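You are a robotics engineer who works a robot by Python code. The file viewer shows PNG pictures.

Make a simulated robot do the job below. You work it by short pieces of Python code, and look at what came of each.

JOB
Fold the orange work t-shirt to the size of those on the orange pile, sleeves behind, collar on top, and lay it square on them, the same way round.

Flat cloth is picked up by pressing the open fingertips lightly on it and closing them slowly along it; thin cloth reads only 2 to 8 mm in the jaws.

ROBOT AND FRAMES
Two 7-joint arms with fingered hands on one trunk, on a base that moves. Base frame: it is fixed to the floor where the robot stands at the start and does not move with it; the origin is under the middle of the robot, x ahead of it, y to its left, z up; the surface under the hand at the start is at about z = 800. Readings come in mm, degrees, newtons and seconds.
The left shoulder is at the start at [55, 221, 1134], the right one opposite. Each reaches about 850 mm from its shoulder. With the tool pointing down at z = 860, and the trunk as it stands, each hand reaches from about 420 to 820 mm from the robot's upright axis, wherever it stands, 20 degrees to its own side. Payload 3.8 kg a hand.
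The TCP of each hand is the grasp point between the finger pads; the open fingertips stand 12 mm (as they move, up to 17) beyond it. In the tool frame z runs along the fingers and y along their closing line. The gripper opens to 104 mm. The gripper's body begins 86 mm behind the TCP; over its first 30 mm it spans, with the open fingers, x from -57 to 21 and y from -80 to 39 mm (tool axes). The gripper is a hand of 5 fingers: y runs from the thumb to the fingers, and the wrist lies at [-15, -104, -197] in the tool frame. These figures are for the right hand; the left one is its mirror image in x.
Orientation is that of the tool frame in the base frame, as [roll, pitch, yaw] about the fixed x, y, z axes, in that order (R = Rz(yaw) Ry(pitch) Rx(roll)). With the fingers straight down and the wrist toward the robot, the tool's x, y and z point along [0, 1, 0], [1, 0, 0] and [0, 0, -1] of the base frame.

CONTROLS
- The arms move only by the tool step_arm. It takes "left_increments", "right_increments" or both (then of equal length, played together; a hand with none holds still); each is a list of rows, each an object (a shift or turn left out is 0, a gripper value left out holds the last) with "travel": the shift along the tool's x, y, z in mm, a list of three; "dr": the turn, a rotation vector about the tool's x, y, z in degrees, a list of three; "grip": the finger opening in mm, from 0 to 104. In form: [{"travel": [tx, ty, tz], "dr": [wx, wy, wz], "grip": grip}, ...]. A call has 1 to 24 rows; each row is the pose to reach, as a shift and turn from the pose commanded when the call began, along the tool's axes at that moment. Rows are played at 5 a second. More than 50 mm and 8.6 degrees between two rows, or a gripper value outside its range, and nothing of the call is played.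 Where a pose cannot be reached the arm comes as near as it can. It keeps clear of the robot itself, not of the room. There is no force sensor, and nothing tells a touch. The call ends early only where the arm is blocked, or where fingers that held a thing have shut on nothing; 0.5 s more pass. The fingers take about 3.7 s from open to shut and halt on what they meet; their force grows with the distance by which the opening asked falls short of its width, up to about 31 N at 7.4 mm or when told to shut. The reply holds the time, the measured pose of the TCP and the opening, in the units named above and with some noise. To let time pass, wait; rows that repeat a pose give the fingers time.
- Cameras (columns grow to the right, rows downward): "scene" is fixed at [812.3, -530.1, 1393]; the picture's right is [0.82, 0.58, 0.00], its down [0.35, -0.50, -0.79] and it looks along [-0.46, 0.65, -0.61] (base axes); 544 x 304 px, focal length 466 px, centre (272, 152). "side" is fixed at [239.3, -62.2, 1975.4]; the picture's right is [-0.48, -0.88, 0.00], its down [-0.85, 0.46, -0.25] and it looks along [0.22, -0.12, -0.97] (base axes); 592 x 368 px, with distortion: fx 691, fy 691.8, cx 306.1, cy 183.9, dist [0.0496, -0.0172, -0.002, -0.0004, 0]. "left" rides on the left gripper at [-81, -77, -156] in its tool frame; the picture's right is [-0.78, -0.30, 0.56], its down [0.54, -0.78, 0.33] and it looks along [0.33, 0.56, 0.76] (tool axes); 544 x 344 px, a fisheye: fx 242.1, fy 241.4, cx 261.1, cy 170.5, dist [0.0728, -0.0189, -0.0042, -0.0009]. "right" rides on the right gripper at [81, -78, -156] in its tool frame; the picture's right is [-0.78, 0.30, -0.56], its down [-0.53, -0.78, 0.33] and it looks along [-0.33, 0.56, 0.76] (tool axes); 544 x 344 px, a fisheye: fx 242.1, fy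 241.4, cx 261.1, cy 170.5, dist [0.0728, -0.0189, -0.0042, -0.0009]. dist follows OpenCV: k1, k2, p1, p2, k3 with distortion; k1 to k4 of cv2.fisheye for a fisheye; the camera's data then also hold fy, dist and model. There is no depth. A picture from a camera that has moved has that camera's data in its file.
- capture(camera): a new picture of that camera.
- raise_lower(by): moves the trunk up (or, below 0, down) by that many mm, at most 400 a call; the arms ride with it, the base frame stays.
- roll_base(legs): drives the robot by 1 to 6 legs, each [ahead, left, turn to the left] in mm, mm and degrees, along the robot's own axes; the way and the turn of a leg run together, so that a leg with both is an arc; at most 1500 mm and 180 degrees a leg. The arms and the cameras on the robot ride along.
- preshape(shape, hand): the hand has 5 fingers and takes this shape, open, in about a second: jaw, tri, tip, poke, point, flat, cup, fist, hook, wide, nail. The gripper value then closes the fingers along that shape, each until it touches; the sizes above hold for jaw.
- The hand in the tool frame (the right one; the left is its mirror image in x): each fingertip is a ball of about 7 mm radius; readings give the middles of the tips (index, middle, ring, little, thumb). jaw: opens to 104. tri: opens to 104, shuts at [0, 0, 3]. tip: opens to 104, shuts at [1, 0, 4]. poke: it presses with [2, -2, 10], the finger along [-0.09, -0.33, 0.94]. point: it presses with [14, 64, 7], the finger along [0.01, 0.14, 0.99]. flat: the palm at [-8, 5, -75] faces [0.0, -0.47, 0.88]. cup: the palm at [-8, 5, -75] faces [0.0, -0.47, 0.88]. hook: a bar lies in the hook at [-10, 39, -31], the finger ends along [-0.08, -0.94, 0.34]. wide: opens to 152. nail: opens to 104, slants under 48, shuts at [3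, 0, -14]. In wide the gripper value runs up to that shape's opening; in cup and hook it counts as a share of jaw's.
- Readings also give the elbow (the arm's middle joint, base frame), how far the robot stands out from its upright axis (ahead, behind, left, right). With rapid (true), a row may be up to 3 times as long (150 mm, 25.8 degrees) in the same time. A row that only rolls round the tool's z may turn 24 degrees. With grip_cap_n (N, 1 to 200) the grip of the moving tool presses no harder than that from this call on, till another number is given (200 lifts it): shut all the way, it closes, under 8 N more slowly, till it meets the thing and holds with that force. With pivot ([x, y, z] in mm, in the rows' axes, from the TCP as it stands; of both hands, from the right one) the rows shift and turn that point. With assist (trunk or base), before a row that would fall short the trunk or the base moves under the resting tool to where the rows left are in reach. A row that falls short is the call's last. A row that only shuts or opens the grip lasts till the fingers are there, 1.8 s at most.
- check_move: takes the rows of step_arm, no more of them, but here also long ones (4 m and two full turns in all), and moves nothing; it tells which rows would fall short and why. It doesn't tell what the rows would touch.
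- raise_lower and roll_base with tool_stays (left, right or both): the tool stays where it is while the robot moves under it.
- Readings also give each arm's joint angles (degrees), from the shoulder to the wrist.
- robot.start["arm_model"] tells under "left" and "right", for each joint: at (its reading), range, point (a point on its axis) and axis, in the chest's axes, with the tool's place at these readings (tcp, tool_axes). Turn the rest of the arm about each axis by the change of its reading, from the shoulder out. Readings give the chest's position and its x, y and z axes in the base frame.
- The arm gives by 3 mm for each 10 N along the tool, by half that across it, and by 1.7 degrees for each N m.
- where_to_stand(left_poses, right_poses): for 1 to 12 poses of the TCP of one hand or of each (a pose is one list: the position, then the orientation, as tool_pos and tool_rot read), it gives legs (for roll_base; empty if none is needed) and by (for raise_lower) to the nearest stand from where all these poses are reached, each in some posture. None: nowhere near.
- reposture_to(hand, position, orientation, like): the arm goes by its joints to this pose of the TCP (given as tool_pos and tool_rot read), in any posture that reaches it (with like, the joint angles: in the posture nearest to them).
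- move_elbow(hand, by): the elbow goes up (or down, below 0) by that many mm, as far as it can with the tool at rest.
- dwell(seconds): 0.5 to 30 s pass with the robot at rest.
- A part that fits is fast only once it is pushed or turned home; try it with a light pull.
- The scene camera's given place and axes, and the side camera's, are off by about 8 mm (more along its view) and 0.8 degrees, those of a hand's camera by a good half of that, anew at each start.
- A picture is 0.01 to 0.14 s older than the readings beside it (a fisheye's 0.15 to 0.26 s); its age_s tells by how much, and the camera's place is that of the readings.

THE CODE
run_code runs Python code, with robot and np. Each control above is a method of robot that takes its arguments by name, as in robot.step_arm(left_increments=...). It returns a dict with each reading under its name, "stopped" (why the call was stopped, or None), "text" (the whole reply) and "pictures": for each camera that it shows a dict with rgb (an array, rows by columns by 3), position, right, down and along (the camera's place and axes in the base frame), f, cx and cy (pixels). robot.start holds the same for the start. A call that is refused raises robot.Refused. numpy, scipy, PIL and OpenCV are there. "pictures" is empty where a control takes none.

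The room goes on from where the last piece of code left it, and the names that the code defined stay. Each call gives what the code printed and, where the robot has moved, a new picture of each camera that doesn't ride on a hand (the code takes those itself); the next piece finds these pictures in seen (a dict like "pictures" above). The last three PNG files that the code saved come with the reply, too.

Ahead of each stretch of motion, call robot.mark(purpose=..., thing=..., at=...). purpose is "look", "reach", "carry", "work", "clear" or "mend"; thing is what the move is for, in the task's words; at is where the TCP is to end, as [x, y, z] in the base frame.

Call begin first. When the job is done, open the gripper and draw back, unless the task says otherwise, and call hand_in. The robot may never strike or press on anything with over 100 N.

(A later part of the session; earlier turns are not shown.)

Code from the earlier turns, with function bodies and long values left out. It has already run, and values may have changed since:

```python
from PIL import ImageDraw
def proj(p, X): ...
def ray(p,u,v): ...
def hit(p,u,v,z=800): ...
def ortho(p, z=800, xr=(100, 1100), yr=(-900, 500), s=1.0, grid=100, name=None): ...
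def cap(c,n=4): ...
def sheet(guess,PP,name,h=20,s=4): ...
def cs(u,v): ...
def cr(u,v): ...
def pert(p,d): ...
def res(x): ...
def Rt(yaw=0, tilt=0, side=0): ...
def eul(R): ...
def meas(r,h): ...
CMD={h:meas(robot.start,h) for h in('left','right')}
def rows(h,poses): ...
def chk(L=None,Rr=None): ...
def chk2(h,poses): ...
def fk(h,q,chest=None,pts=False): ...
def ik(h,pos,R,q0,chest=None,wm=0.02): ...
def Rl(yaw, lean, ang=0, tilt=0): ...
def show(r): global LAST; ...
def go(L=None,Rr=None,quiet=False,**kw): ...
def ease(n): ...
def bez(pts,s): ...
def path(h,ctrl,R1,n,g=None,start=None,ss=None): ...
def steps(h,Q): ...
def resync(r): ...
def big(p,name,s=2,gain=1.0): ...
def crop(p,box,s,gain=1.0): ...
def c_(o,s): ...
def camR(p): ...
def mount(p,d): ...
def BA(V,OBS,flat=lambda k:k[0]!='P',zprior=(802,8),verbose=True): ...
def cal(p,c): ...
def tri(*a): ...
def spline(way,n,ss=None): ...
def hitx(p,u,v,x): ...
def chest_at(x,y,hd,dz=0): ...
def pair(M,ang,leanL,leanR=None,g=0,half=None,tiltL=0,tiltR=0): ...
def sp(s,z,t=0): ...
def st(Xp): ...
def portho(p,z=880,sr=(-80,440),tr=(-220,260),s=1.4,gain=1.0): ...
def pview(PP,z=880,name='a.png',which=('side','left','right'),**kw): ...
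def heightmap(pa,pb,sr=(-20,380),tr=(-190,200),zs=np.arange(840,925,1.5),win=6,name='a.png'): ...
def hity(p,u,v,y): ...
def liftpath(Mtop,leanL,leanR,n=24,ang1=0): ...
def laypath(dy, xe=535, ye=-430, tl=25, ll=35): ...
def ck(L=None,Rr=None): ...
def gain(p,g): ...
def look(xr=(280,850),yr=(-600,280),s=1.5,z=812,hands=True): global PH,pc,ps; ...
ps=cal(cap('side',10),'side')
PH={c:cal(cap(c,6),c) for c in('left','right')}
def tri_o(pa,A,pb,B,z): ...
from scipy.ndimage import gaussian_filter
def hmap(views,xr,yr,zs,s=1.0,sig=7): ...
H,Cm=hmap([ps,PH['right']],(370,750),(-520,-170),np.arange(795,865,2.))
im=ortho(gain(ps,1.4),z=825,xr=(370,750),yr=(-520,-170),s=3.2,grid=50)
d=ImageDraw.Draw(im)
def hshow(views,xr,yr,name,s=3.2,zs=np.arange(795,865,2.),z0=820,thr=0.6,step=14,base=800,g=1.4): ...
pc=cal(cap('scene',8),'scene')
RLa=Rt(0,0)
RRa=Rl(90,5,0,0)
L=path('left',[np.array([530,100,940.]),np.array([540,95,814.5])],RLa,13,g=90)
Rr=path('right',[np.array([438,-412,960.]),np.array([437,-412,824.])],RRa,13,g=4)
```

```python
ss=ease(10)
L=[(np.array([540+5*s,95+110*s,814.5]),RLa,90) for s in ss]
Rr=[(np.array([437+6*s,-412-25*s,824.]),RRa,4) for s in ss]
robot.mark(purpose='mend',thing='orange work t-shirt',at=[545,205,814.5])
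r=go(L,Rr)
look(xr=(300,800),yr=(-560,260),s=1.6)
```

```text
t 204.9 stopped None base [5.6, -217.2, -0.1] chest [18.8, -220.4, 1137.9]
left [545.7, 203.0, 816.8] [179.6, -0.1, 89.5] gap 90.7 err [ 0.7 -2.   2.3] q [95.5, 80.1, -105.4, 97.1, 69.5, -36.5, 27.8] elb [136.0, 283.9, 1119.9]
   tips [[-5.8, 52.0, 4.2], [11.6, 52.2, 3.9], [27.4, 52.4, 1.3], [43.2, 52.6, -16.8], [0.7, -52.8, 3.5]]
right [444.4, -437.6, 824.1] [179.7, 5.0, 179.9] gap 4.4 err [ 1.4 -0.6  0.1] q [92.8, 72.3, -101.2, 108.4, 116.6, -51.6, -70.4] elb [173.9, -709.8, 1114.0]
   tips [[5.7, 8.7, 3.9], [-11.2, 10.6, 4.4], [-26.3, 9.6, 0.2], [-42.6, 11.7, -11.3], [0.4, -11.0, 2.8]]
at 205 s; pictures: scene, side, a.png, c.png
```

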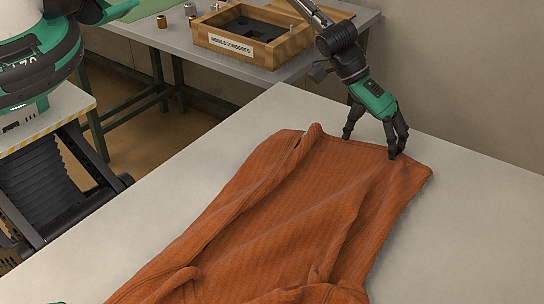

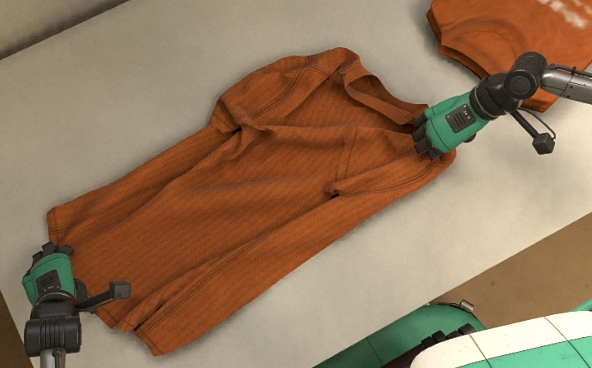

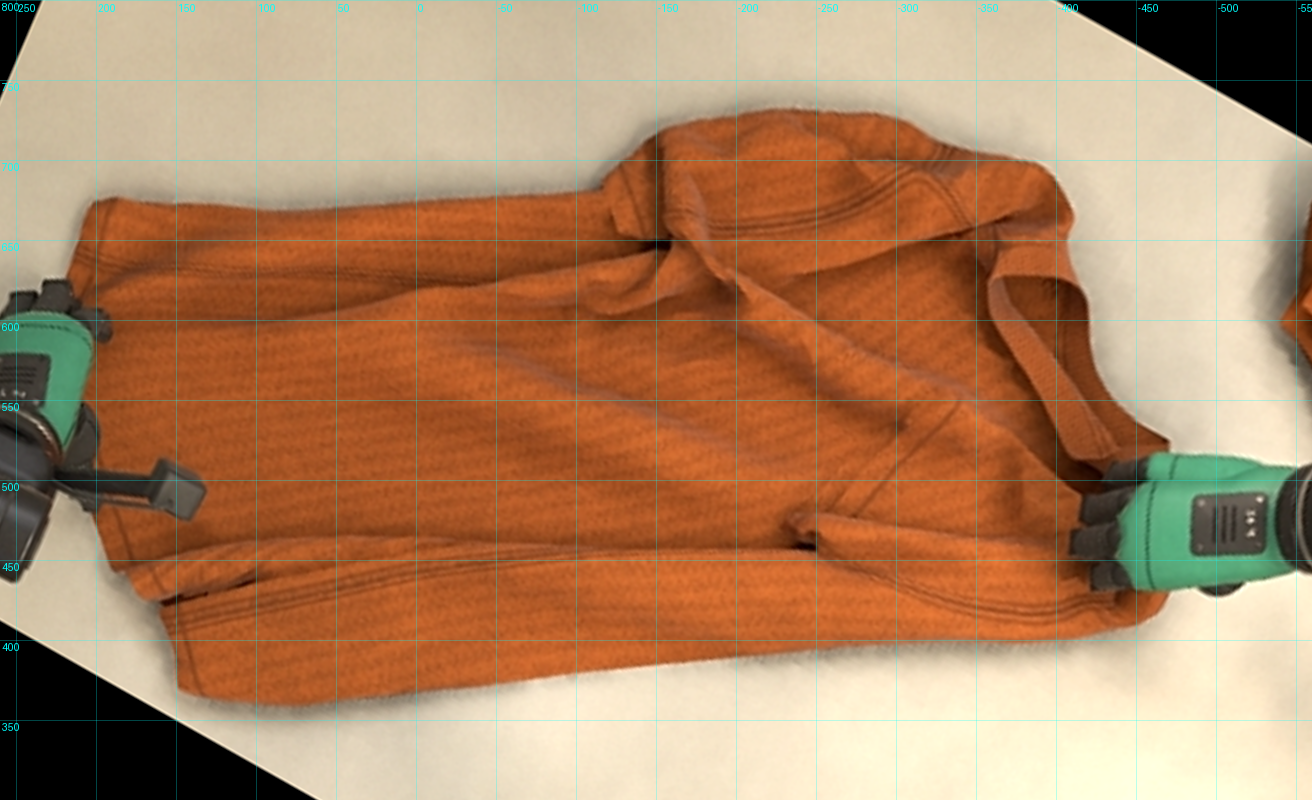

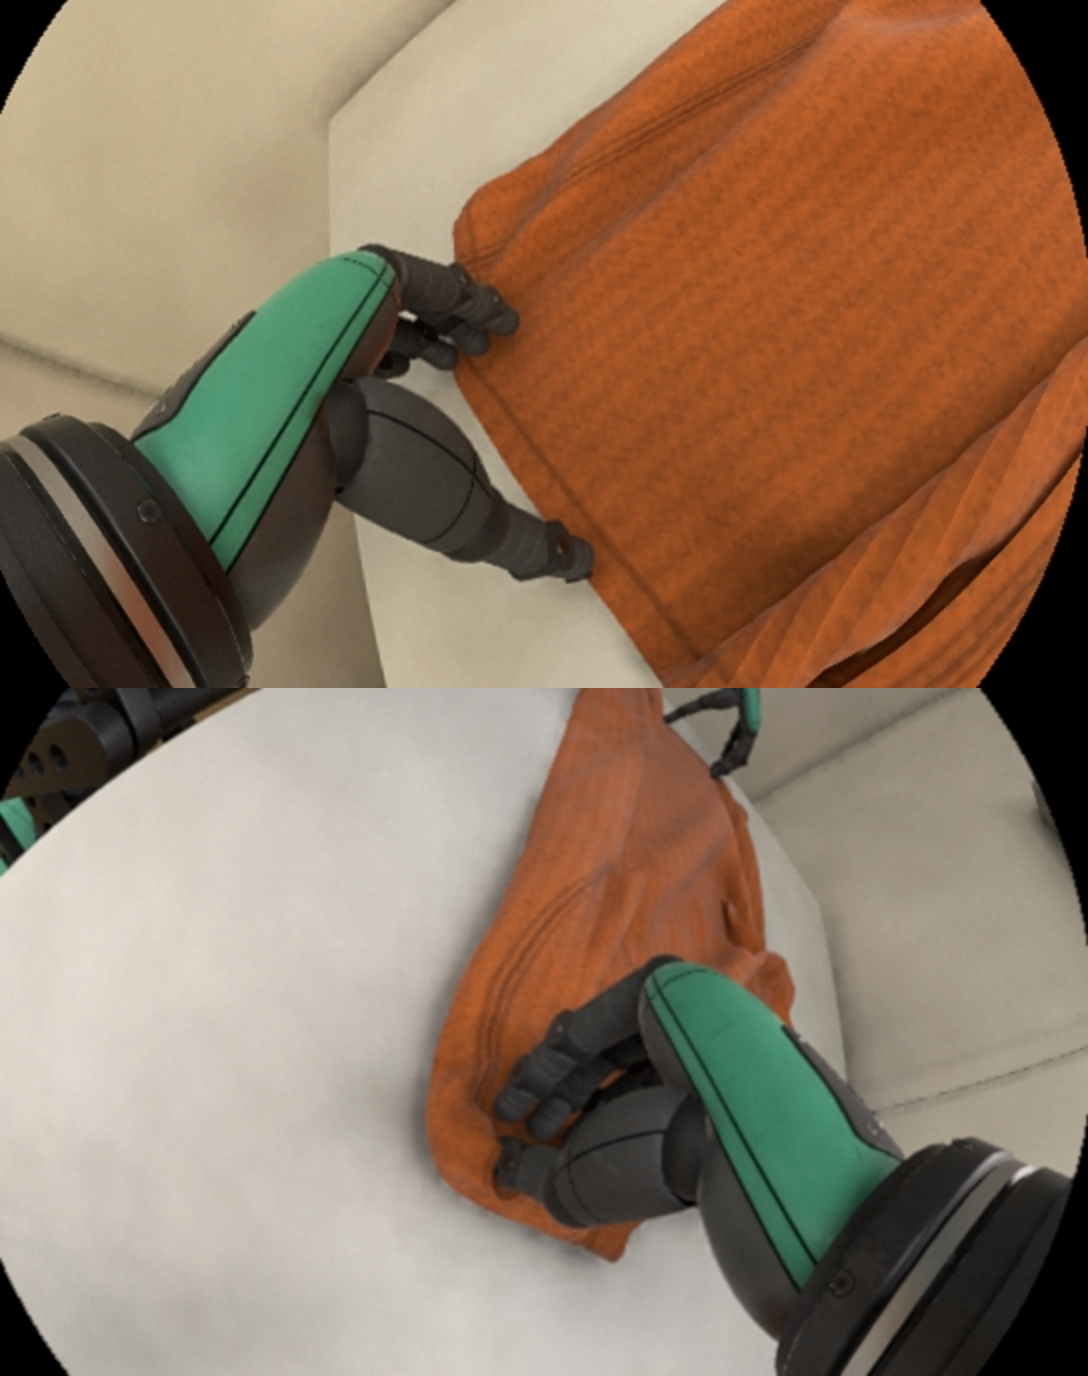

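```python
pL=CMD['left'][0]
Rr=[(np.array(p,float),RRa,4) for p in [(443,-441,828),(443,-449,833),(443,-461,838),(444,-476,845),(446,-490,860)]]
L=[(pL,RLa,90)]*4+[(pL+[0,0,8],RLa,85)]
L+=path('left',[pL+[0,10,100],np.array([600,260,950.])],Rt(0,10),13,g=50,start=L[-1][:2])
Rr+=path('right',[np.array([470,-520,950.]),np.array([560,-480,990.])],Rt(15,10),13,g=50,start=Rr[-1][:2])
print(steps('left',L),steps('right',Rr))
if steps('right',Rr)[1]>8.5:
    L=L[:5]+path('left',[pL+[0,10,100],np.array([600,260,950.])],Rt(0,10),15,g=50,start=L[4][:2]); Rr=Rr[:5]+path('right',[np.array([470,-520,950.]),np.array([560,-480,990.])],Rt(15,10),15,g=50,start=Rr[4][:2])
if ck(L,Rr):
    robot.mark(purpose='mend',thing='orange work t-shirt',at=[560,-480,990])
    r=go(L,Rr)
    look(xr=(300,800),yr=(-560,260),s=1.6)
```

```text
(np.float64(16.52645922665976), np.float64(1.0527191908903675)) (np.float64(20.615528128088304), np.float64(7.924218274356583))
every row is in reach
time_s: 207.5
left_tool_pos: [545.7, 207.6, 845.6]
left_tool_rot: [178.5, 0.0, 90.0]
left_finger_gap: 50.7
left_shape: jaw
left_fingertips: [[-6.0, 31.9, 3.6], [10.5, 32.1, 4.5], [27.3, 33.1, 0.3], [41.7, 35.8, -11.6], [-0.2, -32.8, 2.5]]
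left_joint angles: [97.2, 82.7, -102.9, 99.4, 70.7, -39.4, 26.5]
left_elbow: [124.0, 287.0, 1123.9]
right_tool_pos: [456.0, -497.6, 884.5]
right_tool_rot: [178.2, 5.1, 169.2]
right_finger_gap: 47.7
right_shape: jaw
right_fingertips: [[6.7, 32.7, 3.7], [-11.3, 31.3, 4.2], [-26.6, 31.9, -1.0], [-42.1, 33.9, -12.3], [0.4, -32.6, 2.7]]
right_joint angles: [95.8, 81.8, -95.2, 108.3, 119.6, -57.4, -66.1]
right_elbow: [129.0, -726.1, 1126.0]
left joints allow a turn about the tool's z of: [110.0, -180.0]
right joints allow a turn about the tool's z of: [190.0, -140.0]
trunk travel left (down, up): [-211.0, 245.0]
robot x, y, heading: [5.5, -217.2, -0.1]
stands out: [600.0, 320.0, 570.0, 570.0]
chest position: [19.3, -219.9, 1137.9]
chest axes: [[0.9875, 0.0007, -0.1576], [-0.0007, 1.0, 0.0], [0.1576, 0.0002, 0.9875]]
stopped in row 8 (left hand): the held thing left the tool; the commanded pose is now the measured one
t 207.5 stopped stopped in row 8 (left hand): the held thing left the tool; the commanded pose is now the measured one base [5.5, -217.2, -0.1] chest [19.3, -219.9, 1137.9]
left [545.7, 207.6, 845.6] [178.5, 0.0, 90.0] gap 50.7 err [ -54.3  -52.4 -104.4] q [97.2, 82.7, -102.9, 99.4, 70.7, -39.4, 26.5] elb [124.0, 287.0, 1123.9]
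   tips [[-6.0, 31.9, 3.6], [10.5, 32.1, 4.5], [27.3, 33.1, 0.3], [41.7, 35.8, -11.6], [-0.2, -32.8, 2.5]]
right [456.0, -497.6, 884.5] [178.2, 5.1, 169.2] gap 47.7 err [-104.   -17.6 -105.5] q [95.8, 81.8, -95.2, 108.3, 119.6, -57.4, -66.1] elb [129.0, -726.1, 1126.0]
   tips [[6.7, 32.7, 3.7], [-11.3, 31.3, 4.2], [-26.6, 31.9, -1.0], [-42.1, 33.9, -12.3], [0.4, -32.6, 2.7]]
at 208 s; pictures: scene, side, a.png, c.png
```

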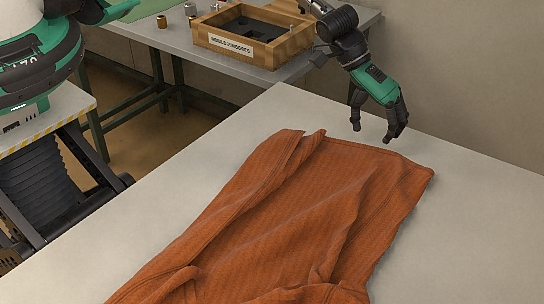

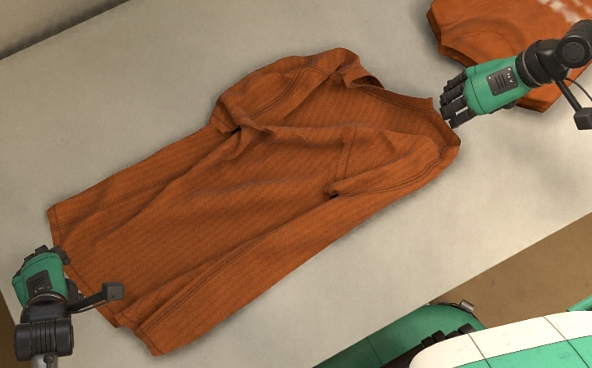

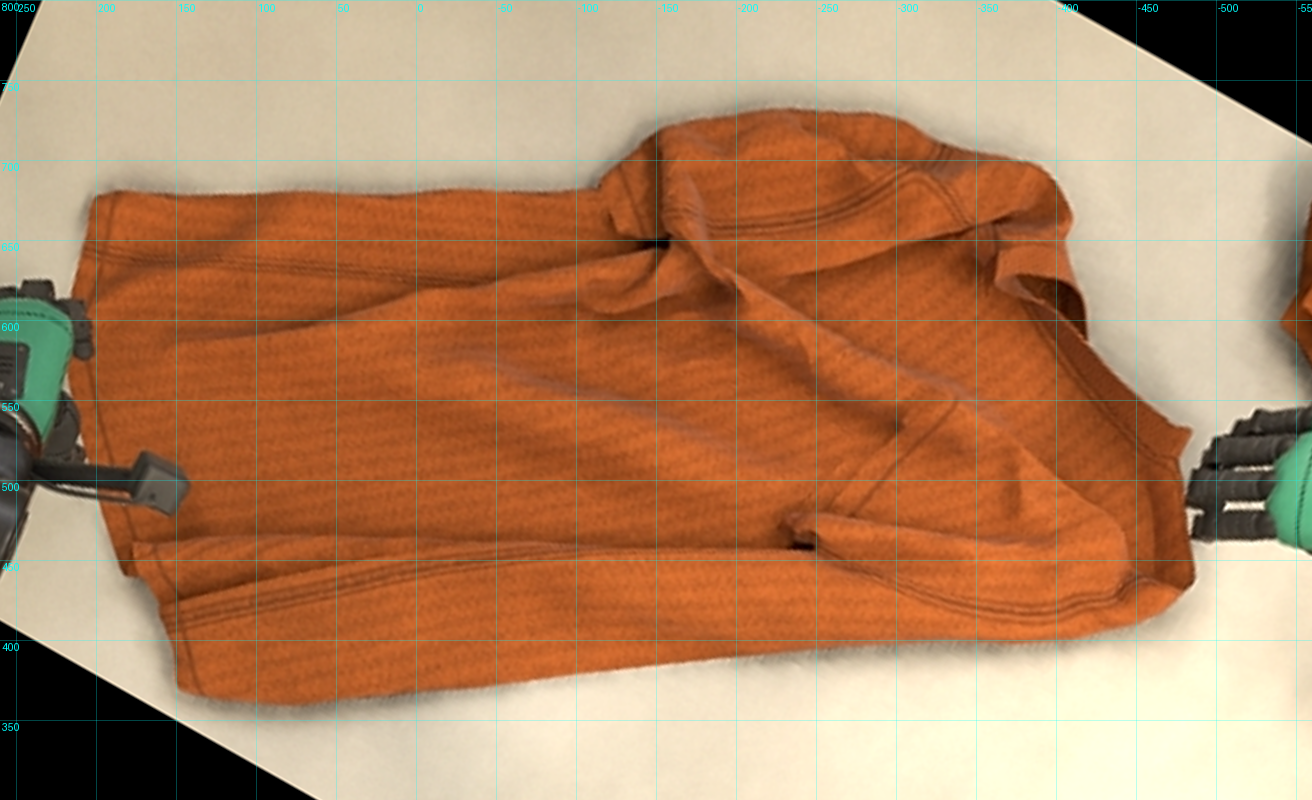

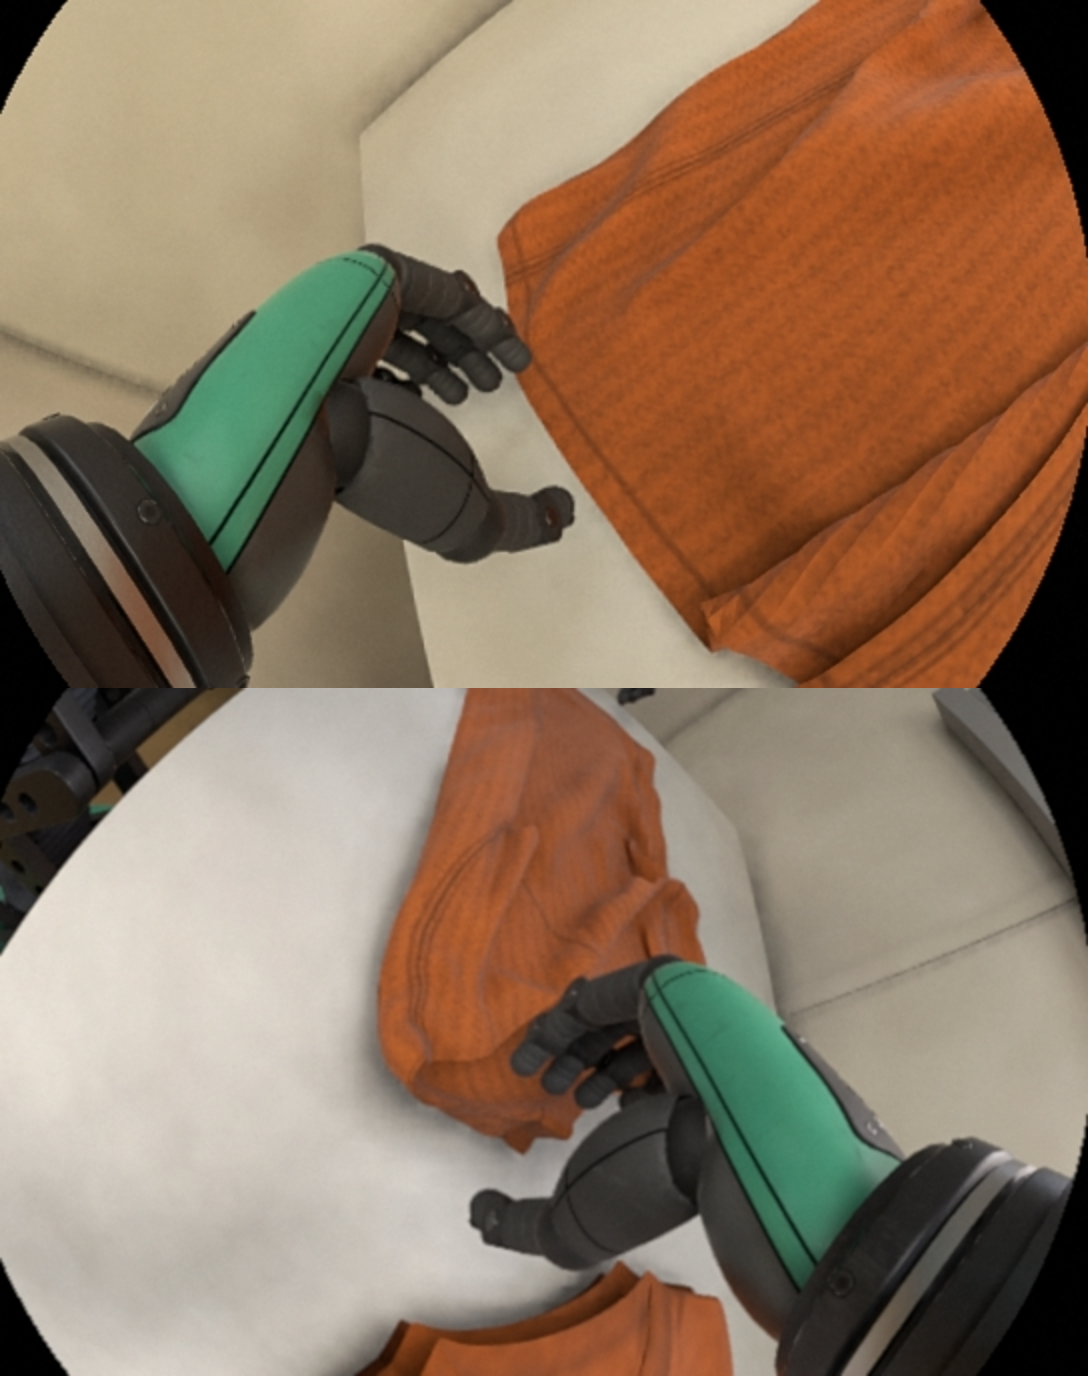

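```python
resync(r)
RLa=Rt(0,5); RRb=Rt(-15,5)
n=16
L=path('left',[np.array([625,195,885.]),np.array([632,186,815.])],RLa,n,g=50)
Rr=path('right',[np.array([500,-470,990.]),np.array([670,-340,1000.]),np.array([684,-322,930.])],RRb,n,g=45)
print(steps('left',L),steps('right',Rr))
if steps('right',Rr)[1]<8.55 and ck(L,Rr):
    robot.mark(purpose='mend',thing='orange work t-shirt',at=[684,-322,930])
    r=go(L,Rr)
    look(xr=(300,800),yr=(-560,260),s=1.6)
```

```text
(np.float64(10.074488563833468), np.float64(0.2984777412933457)) (np.float64(28.543092956226992), np.float64(8.033704629257135))
every row is in reach
t 211.3 stopped None base [5.5, -217.2, -0.1] chest [18.1, -220.1, 1138.7]
left [632.0, 185.7, 819.2] [175.1, 0.0, 89.9] gap 50.7 err [ 0.  -0.3  4.2] q [91.5, 65.6, -100.8, 80.7, 70.7, -32.7, 27.8] elb [203.0, 254.9, 1108.1]
   tips [[-6.0, 31.9, 3.6], [10.5, 32.1, 4.5], [27.9, 32.9, 1.1], [41.9, 36.5, -12.0], [2.2, -34.2, 2.8]]
right [682.9, -321.7, 930.2] [175.0, 0.0, 75.3] gap 45.1 err [-1.1  0.3  0.2] q [102.2, 25.7, -97.2, 77.1, 53.7, -70.2, 74.9] elb [333.9, -541.0, 1144.2]
   tips [[5.7, 30.1, 3.6], [-10.8, 29.0, 4.3], [-26.7, 30.4, -0.1], [-43.0, 31.9, -12.5], [0.2, -30.3, 3.0]]
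at 211 s; pictures: scene, side, a.png, c.png
```

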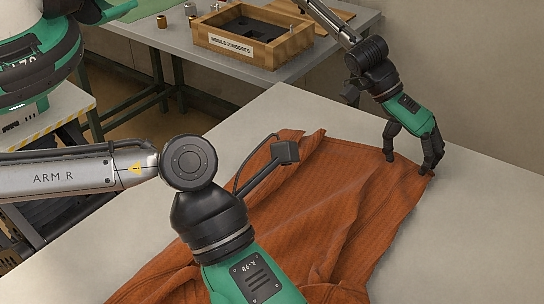

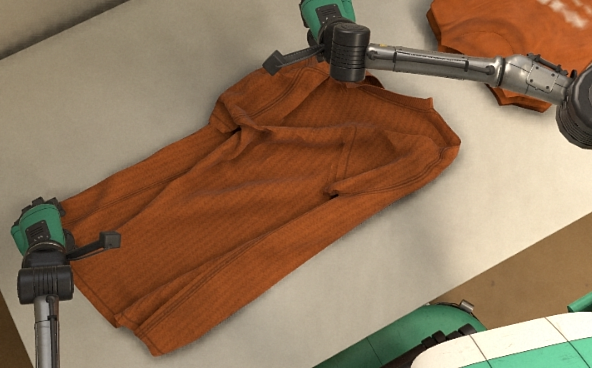

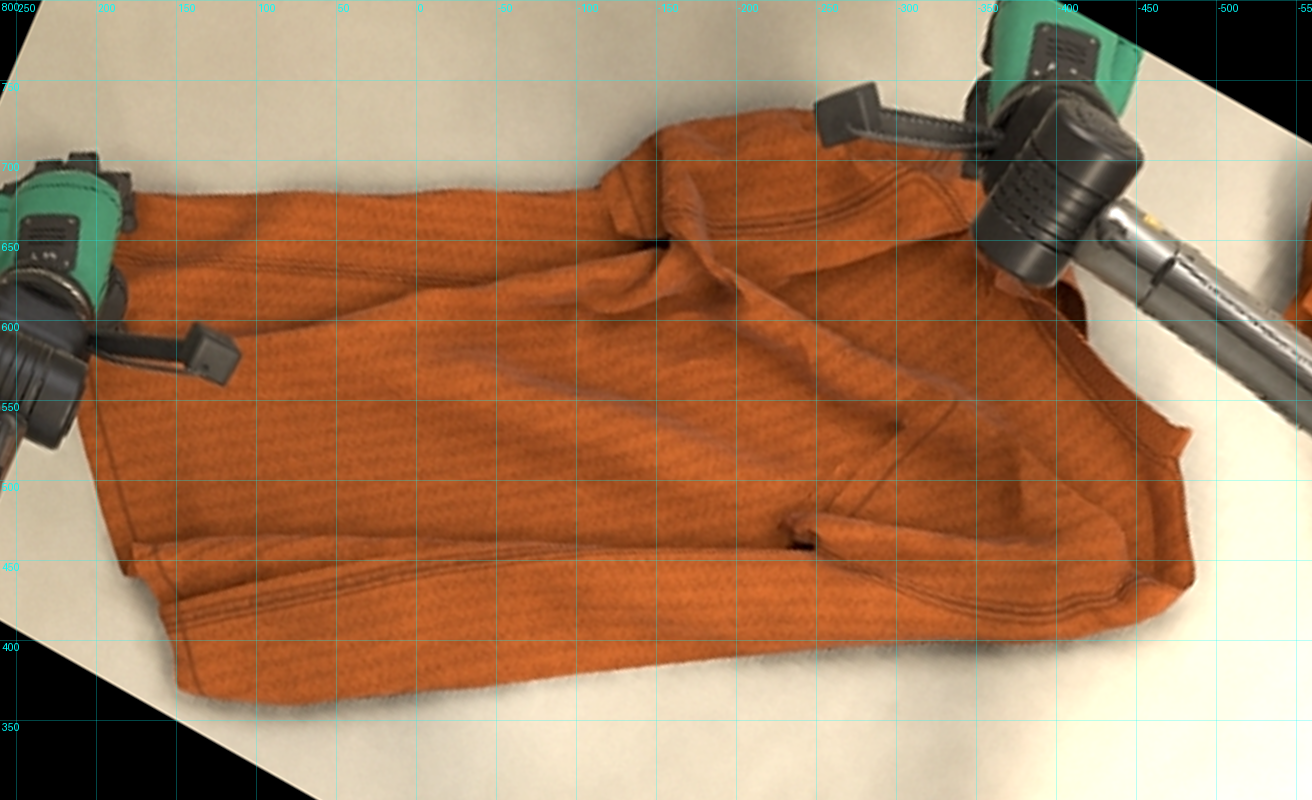

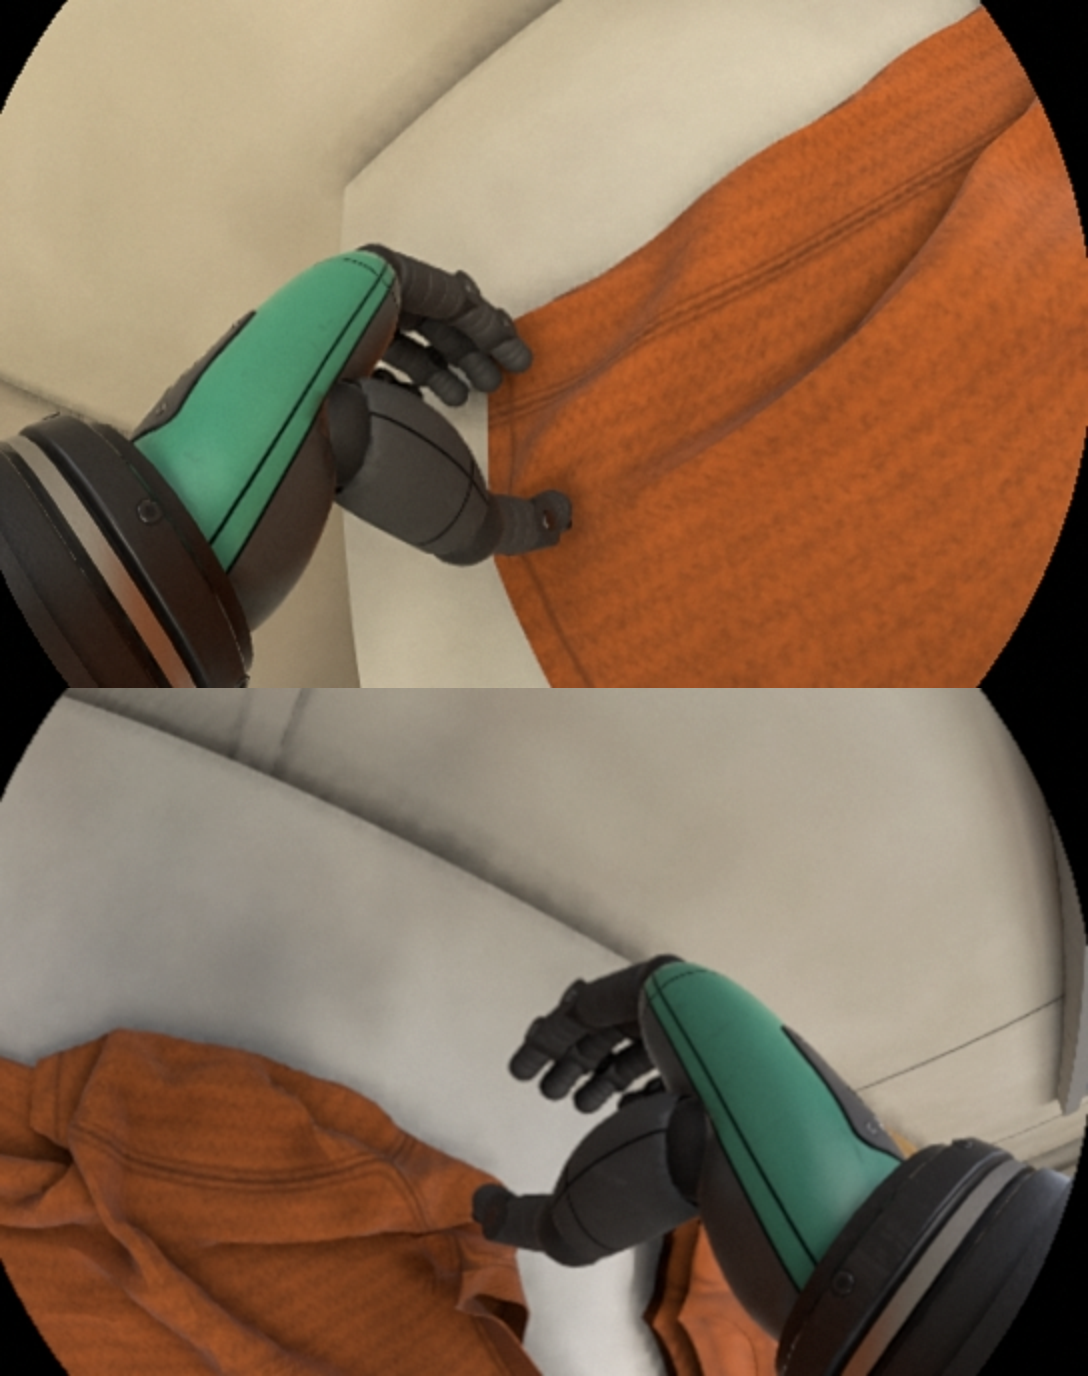

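```python
pr=cal(cap('right',8),'right')
crop(pr,(100,170,290,344),7,1.9).save('b.png')
ps_old=cal(dict(seen['side']),'side')
ortho(gain(pr,1.9),z=830,xr=(590,750),yr=(-430,-110),s=4.5,grid=20,name='a.png')
```

```text
at 211 s; pictures: b.png, a.png
```

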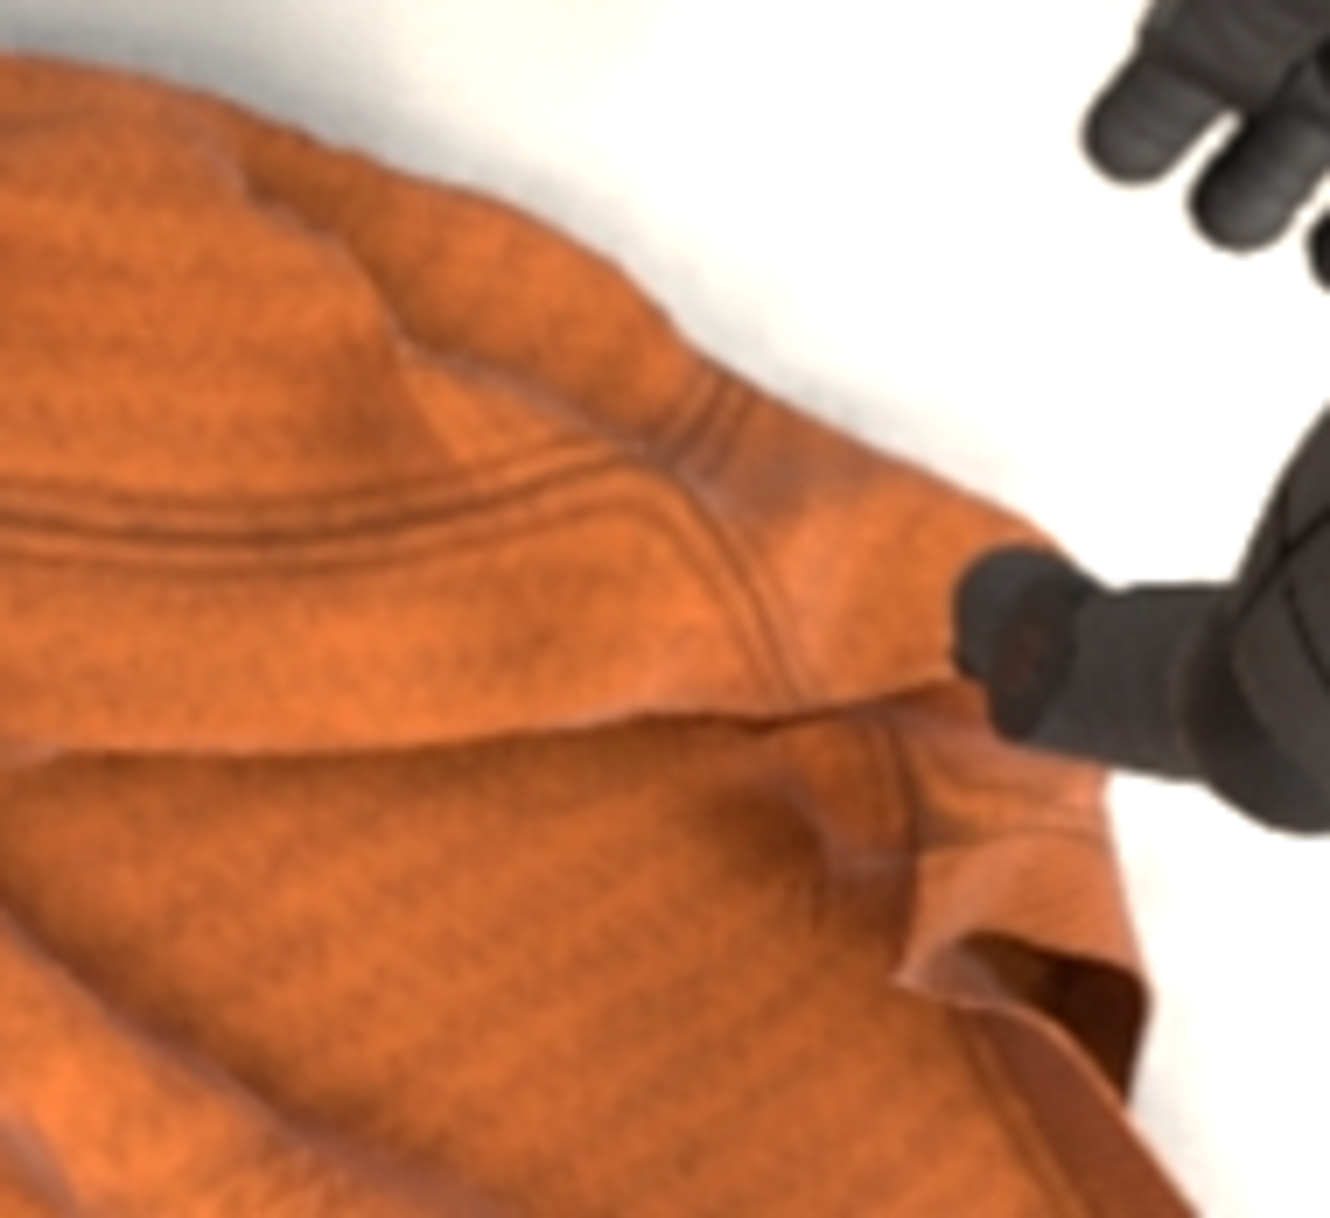

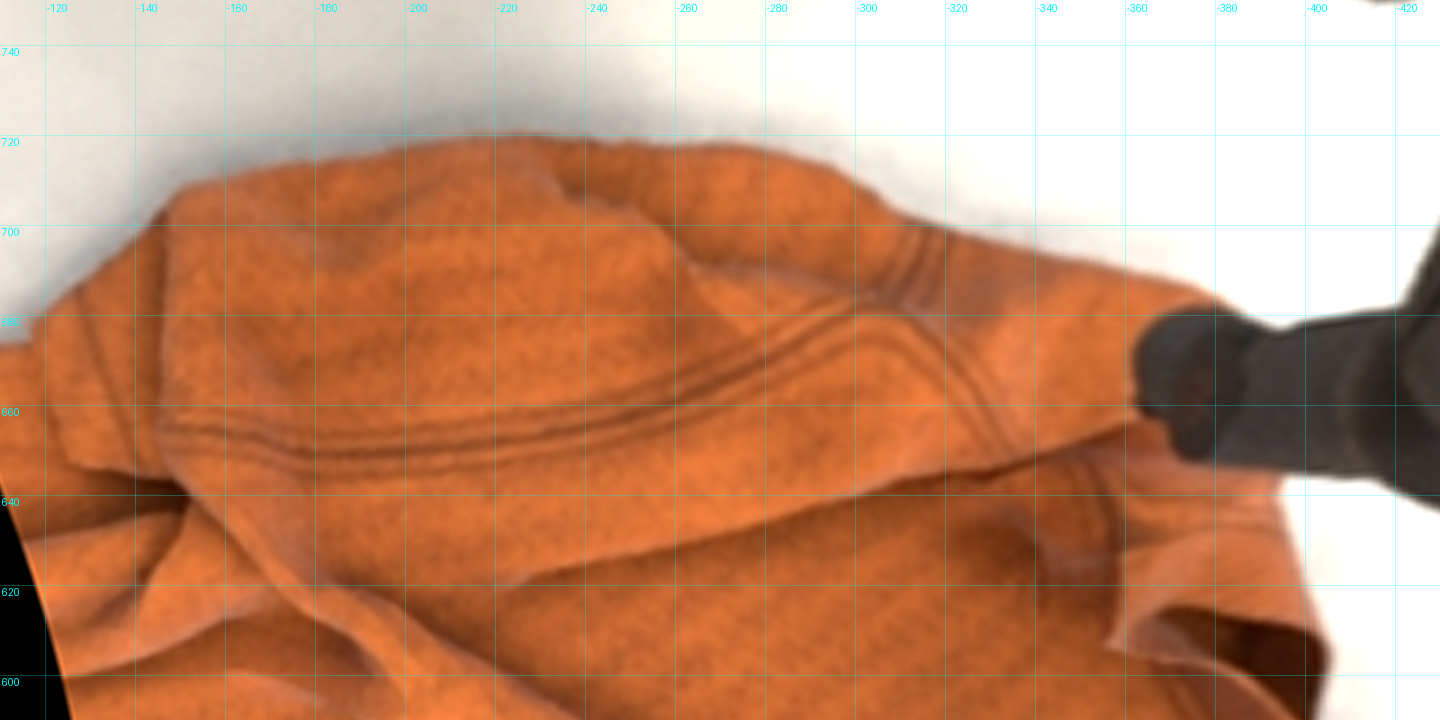

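```python
P=np.array([682,-309,826.])
Rr=path('right',[P+[0,-2,50],P],RRb,6,g=45)
robot.mark(purpose='mend',thing='orange work t-shirt',at=list(P))
Rr+=[(P,RRb,g) for g in (30,18,8,0,0)]
r=go(None,Rr)
Rr=path('right',[P+[2,-15,60],np.array([688,-405,900.])],RRb,9,g=0)
robot.mark(purpose='mend',thing='orange work t-shirt',at=[688,-405,900])
r=go(None,Rr)
look(xr=(300,800),yr=(-560,260),s=1.6)
```

```text
t 214.8 stopped None base [5.6, -217.2, -0.1] chest [18.2, -220.1, 1138.8]
left [632.4, 185.7, 819.1] [175.1, 0.0, 89.9] gap 50.0 err [ 0.4 -0.3  4.1] q [91.4, 65.6, -100.8, 80.6, 70.7, -32.6, 27.8] elb [203.0, 254.9, 1108.1]
   tips [[-6.0, 31.9, 3.6], [10.5, 32.1, 4.5], [27.9, 32.9, 1.1], [41.9, 36.5, -12.0], [-0.6, -33.2, 2.6]]
right [681.1, -309.3, 827.2] [175.1, -0.1, 75.4] gap 8.5 err [-0.9 -0.3  1.2] q [94.1, 21.5, -103.0, 72.1, 46.8, -62.4, 82.5] elb [338.9, -521.1, 1101.9]
   tips [[1.1, 12.5, 2.4], [-12.6, 7.7, 0.5], [-26.3, 7.9, -0.3], [-43.1, 10.0, -11.8], [-0.1, 2.8, -2.7]]
t 217.3 stopped None base [5.6, -217.2, -0.1] chest [18.7, -220.2, 1137.8]
left [632.5, 185.6, 819.5] [175.1, 0.1, 90.0] gap 50.0 err [ 0.5 -0.4  4.5] q [91.6, 65.7, -100.7, 80.8, 70.7, -32.8, 27.8] elb [203.0, 256.0, 1106.9]
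   tips [[-6.0, 31.9, 3.6], [10.5, 32.1, 4.5], [27.9, 32.9, 1.1], [41.9, 36.5, -12.0], [-1.6, -32.6, 2.9]]
right [687.0, -404.6, 900.3] [175.0, -0.1, 75.0] gap 4.4 err [-1.   0.4  0.3] q [100.9, 36.4, -99.9, 80.5, 53.0, -63.1, 71.6] elb [311.0, -590.9, 1134.9]
   tips [[4.4, 13.6, 4.3], [-10.8, 4.9, 1.8], [-27.5, 4.2, 0.5], [-42.6, 6.2, -11.7], [1.8, 3.9, -2.4]]
at 218 s; pictures: scene, side, a.png, c.png
```

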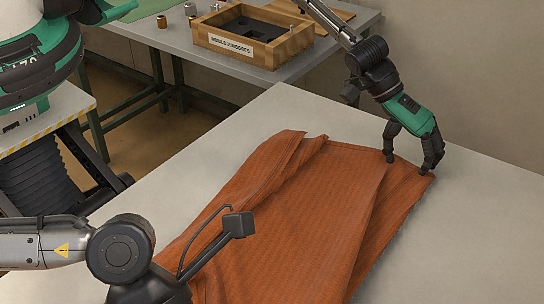

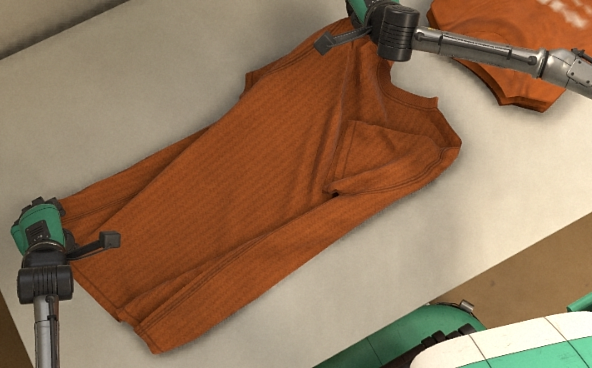

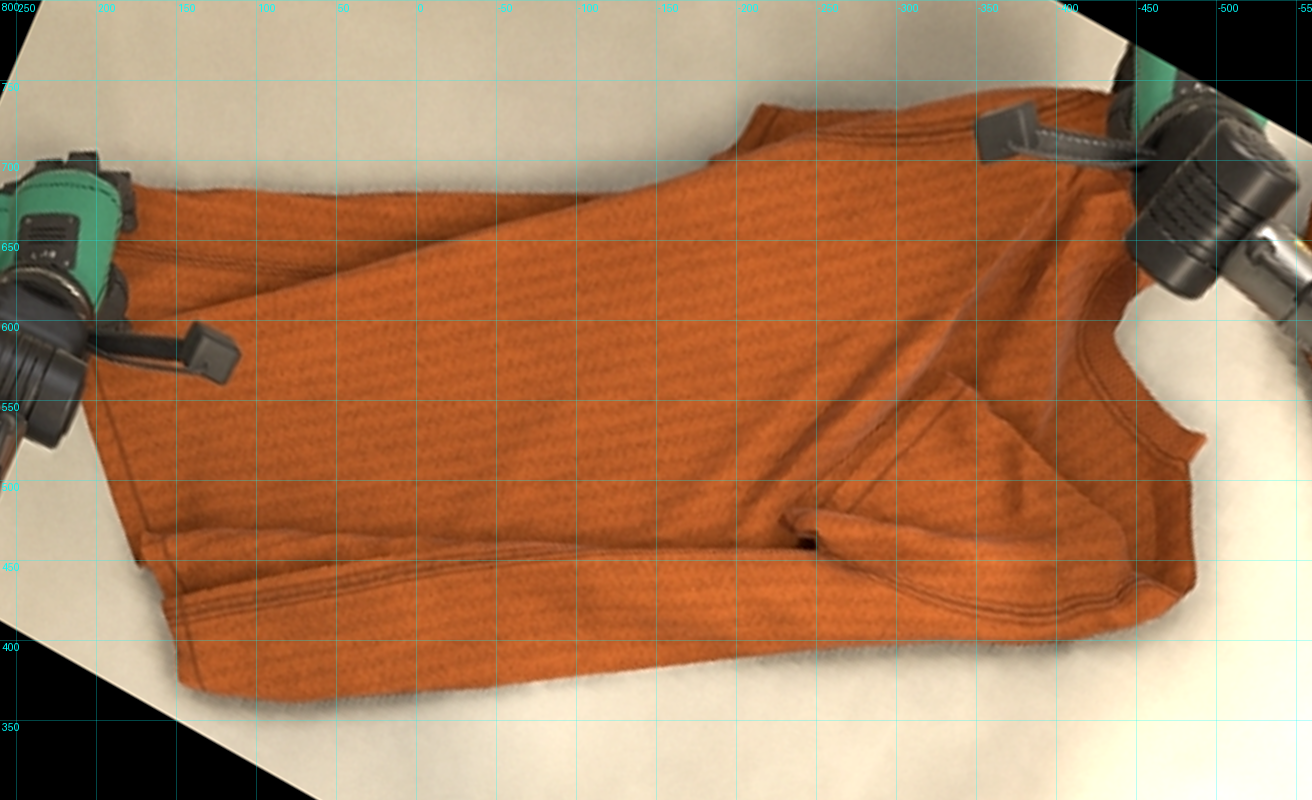

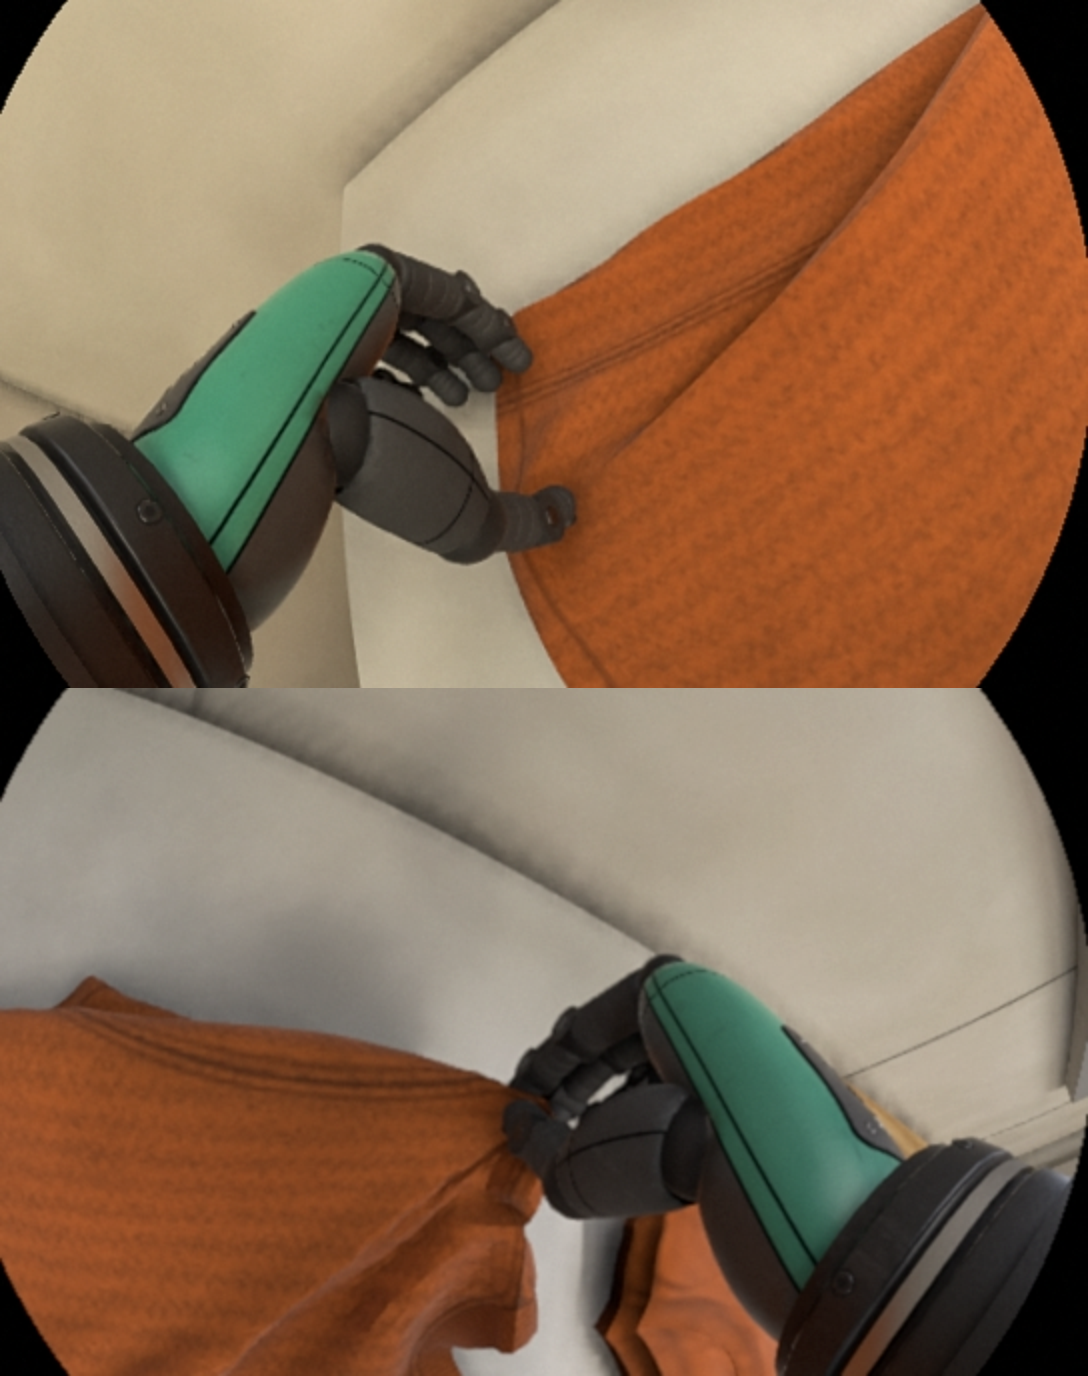

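```python
RRc=Rt(-5,18)
Rr=path('right',[np.array([760,-398,895.]),np.array([788,-392,852.])],RRc,8,g=0)
if ck(None,Rr):
    robot.mark(purpose='work',thing='orange work t-shirt',at=[788,-392,852])
    r=go(None,Rr)
    look(xr=(300,860),yr=(-560,260),s=1.6)
```

```text
every row is in reach
t 219.9 stopped None base [5.6, -217.2, -0.1] chest [18.5, -220.1, 1138.4]
left [632.3, 184.9, 819.1] [175.1, 0.1, 90.0] gap 50.3 err [ 0.3 -1.1  4.1] q [93.5, 65.4, -103.4, 80.8, 71.3, -32.0, 28.4] elb [204.1, 254.9, 1111.0]
   tips [[-6.0, 31.9, 3.6], [10.5, 32.1, 4.5], [27.9, 32.9, 1.1], [41.9, 36.5, -12.0], [0.1, -33.5, 3.5]]
right [787.1, -391.5, 852.7] [162.0, -0.1, 85.2] gap 4.1 err [-0.9  0.5  0.7] q [91.8, 22.4, -101.1, 51.9, 42.5, -36.9, 66.0] elb [337.0, -525.1, 1091.1]
   tips [[4.4, 13.6, 4.3], [-10.8, 4.9, 1.8], [-27.5, 4.2, 0.5], [-41.9, 5.3, -12.0], [2.9, 4.1, -3.3]]
at 220 s; pictures: scene, side, a.png, c.png
```

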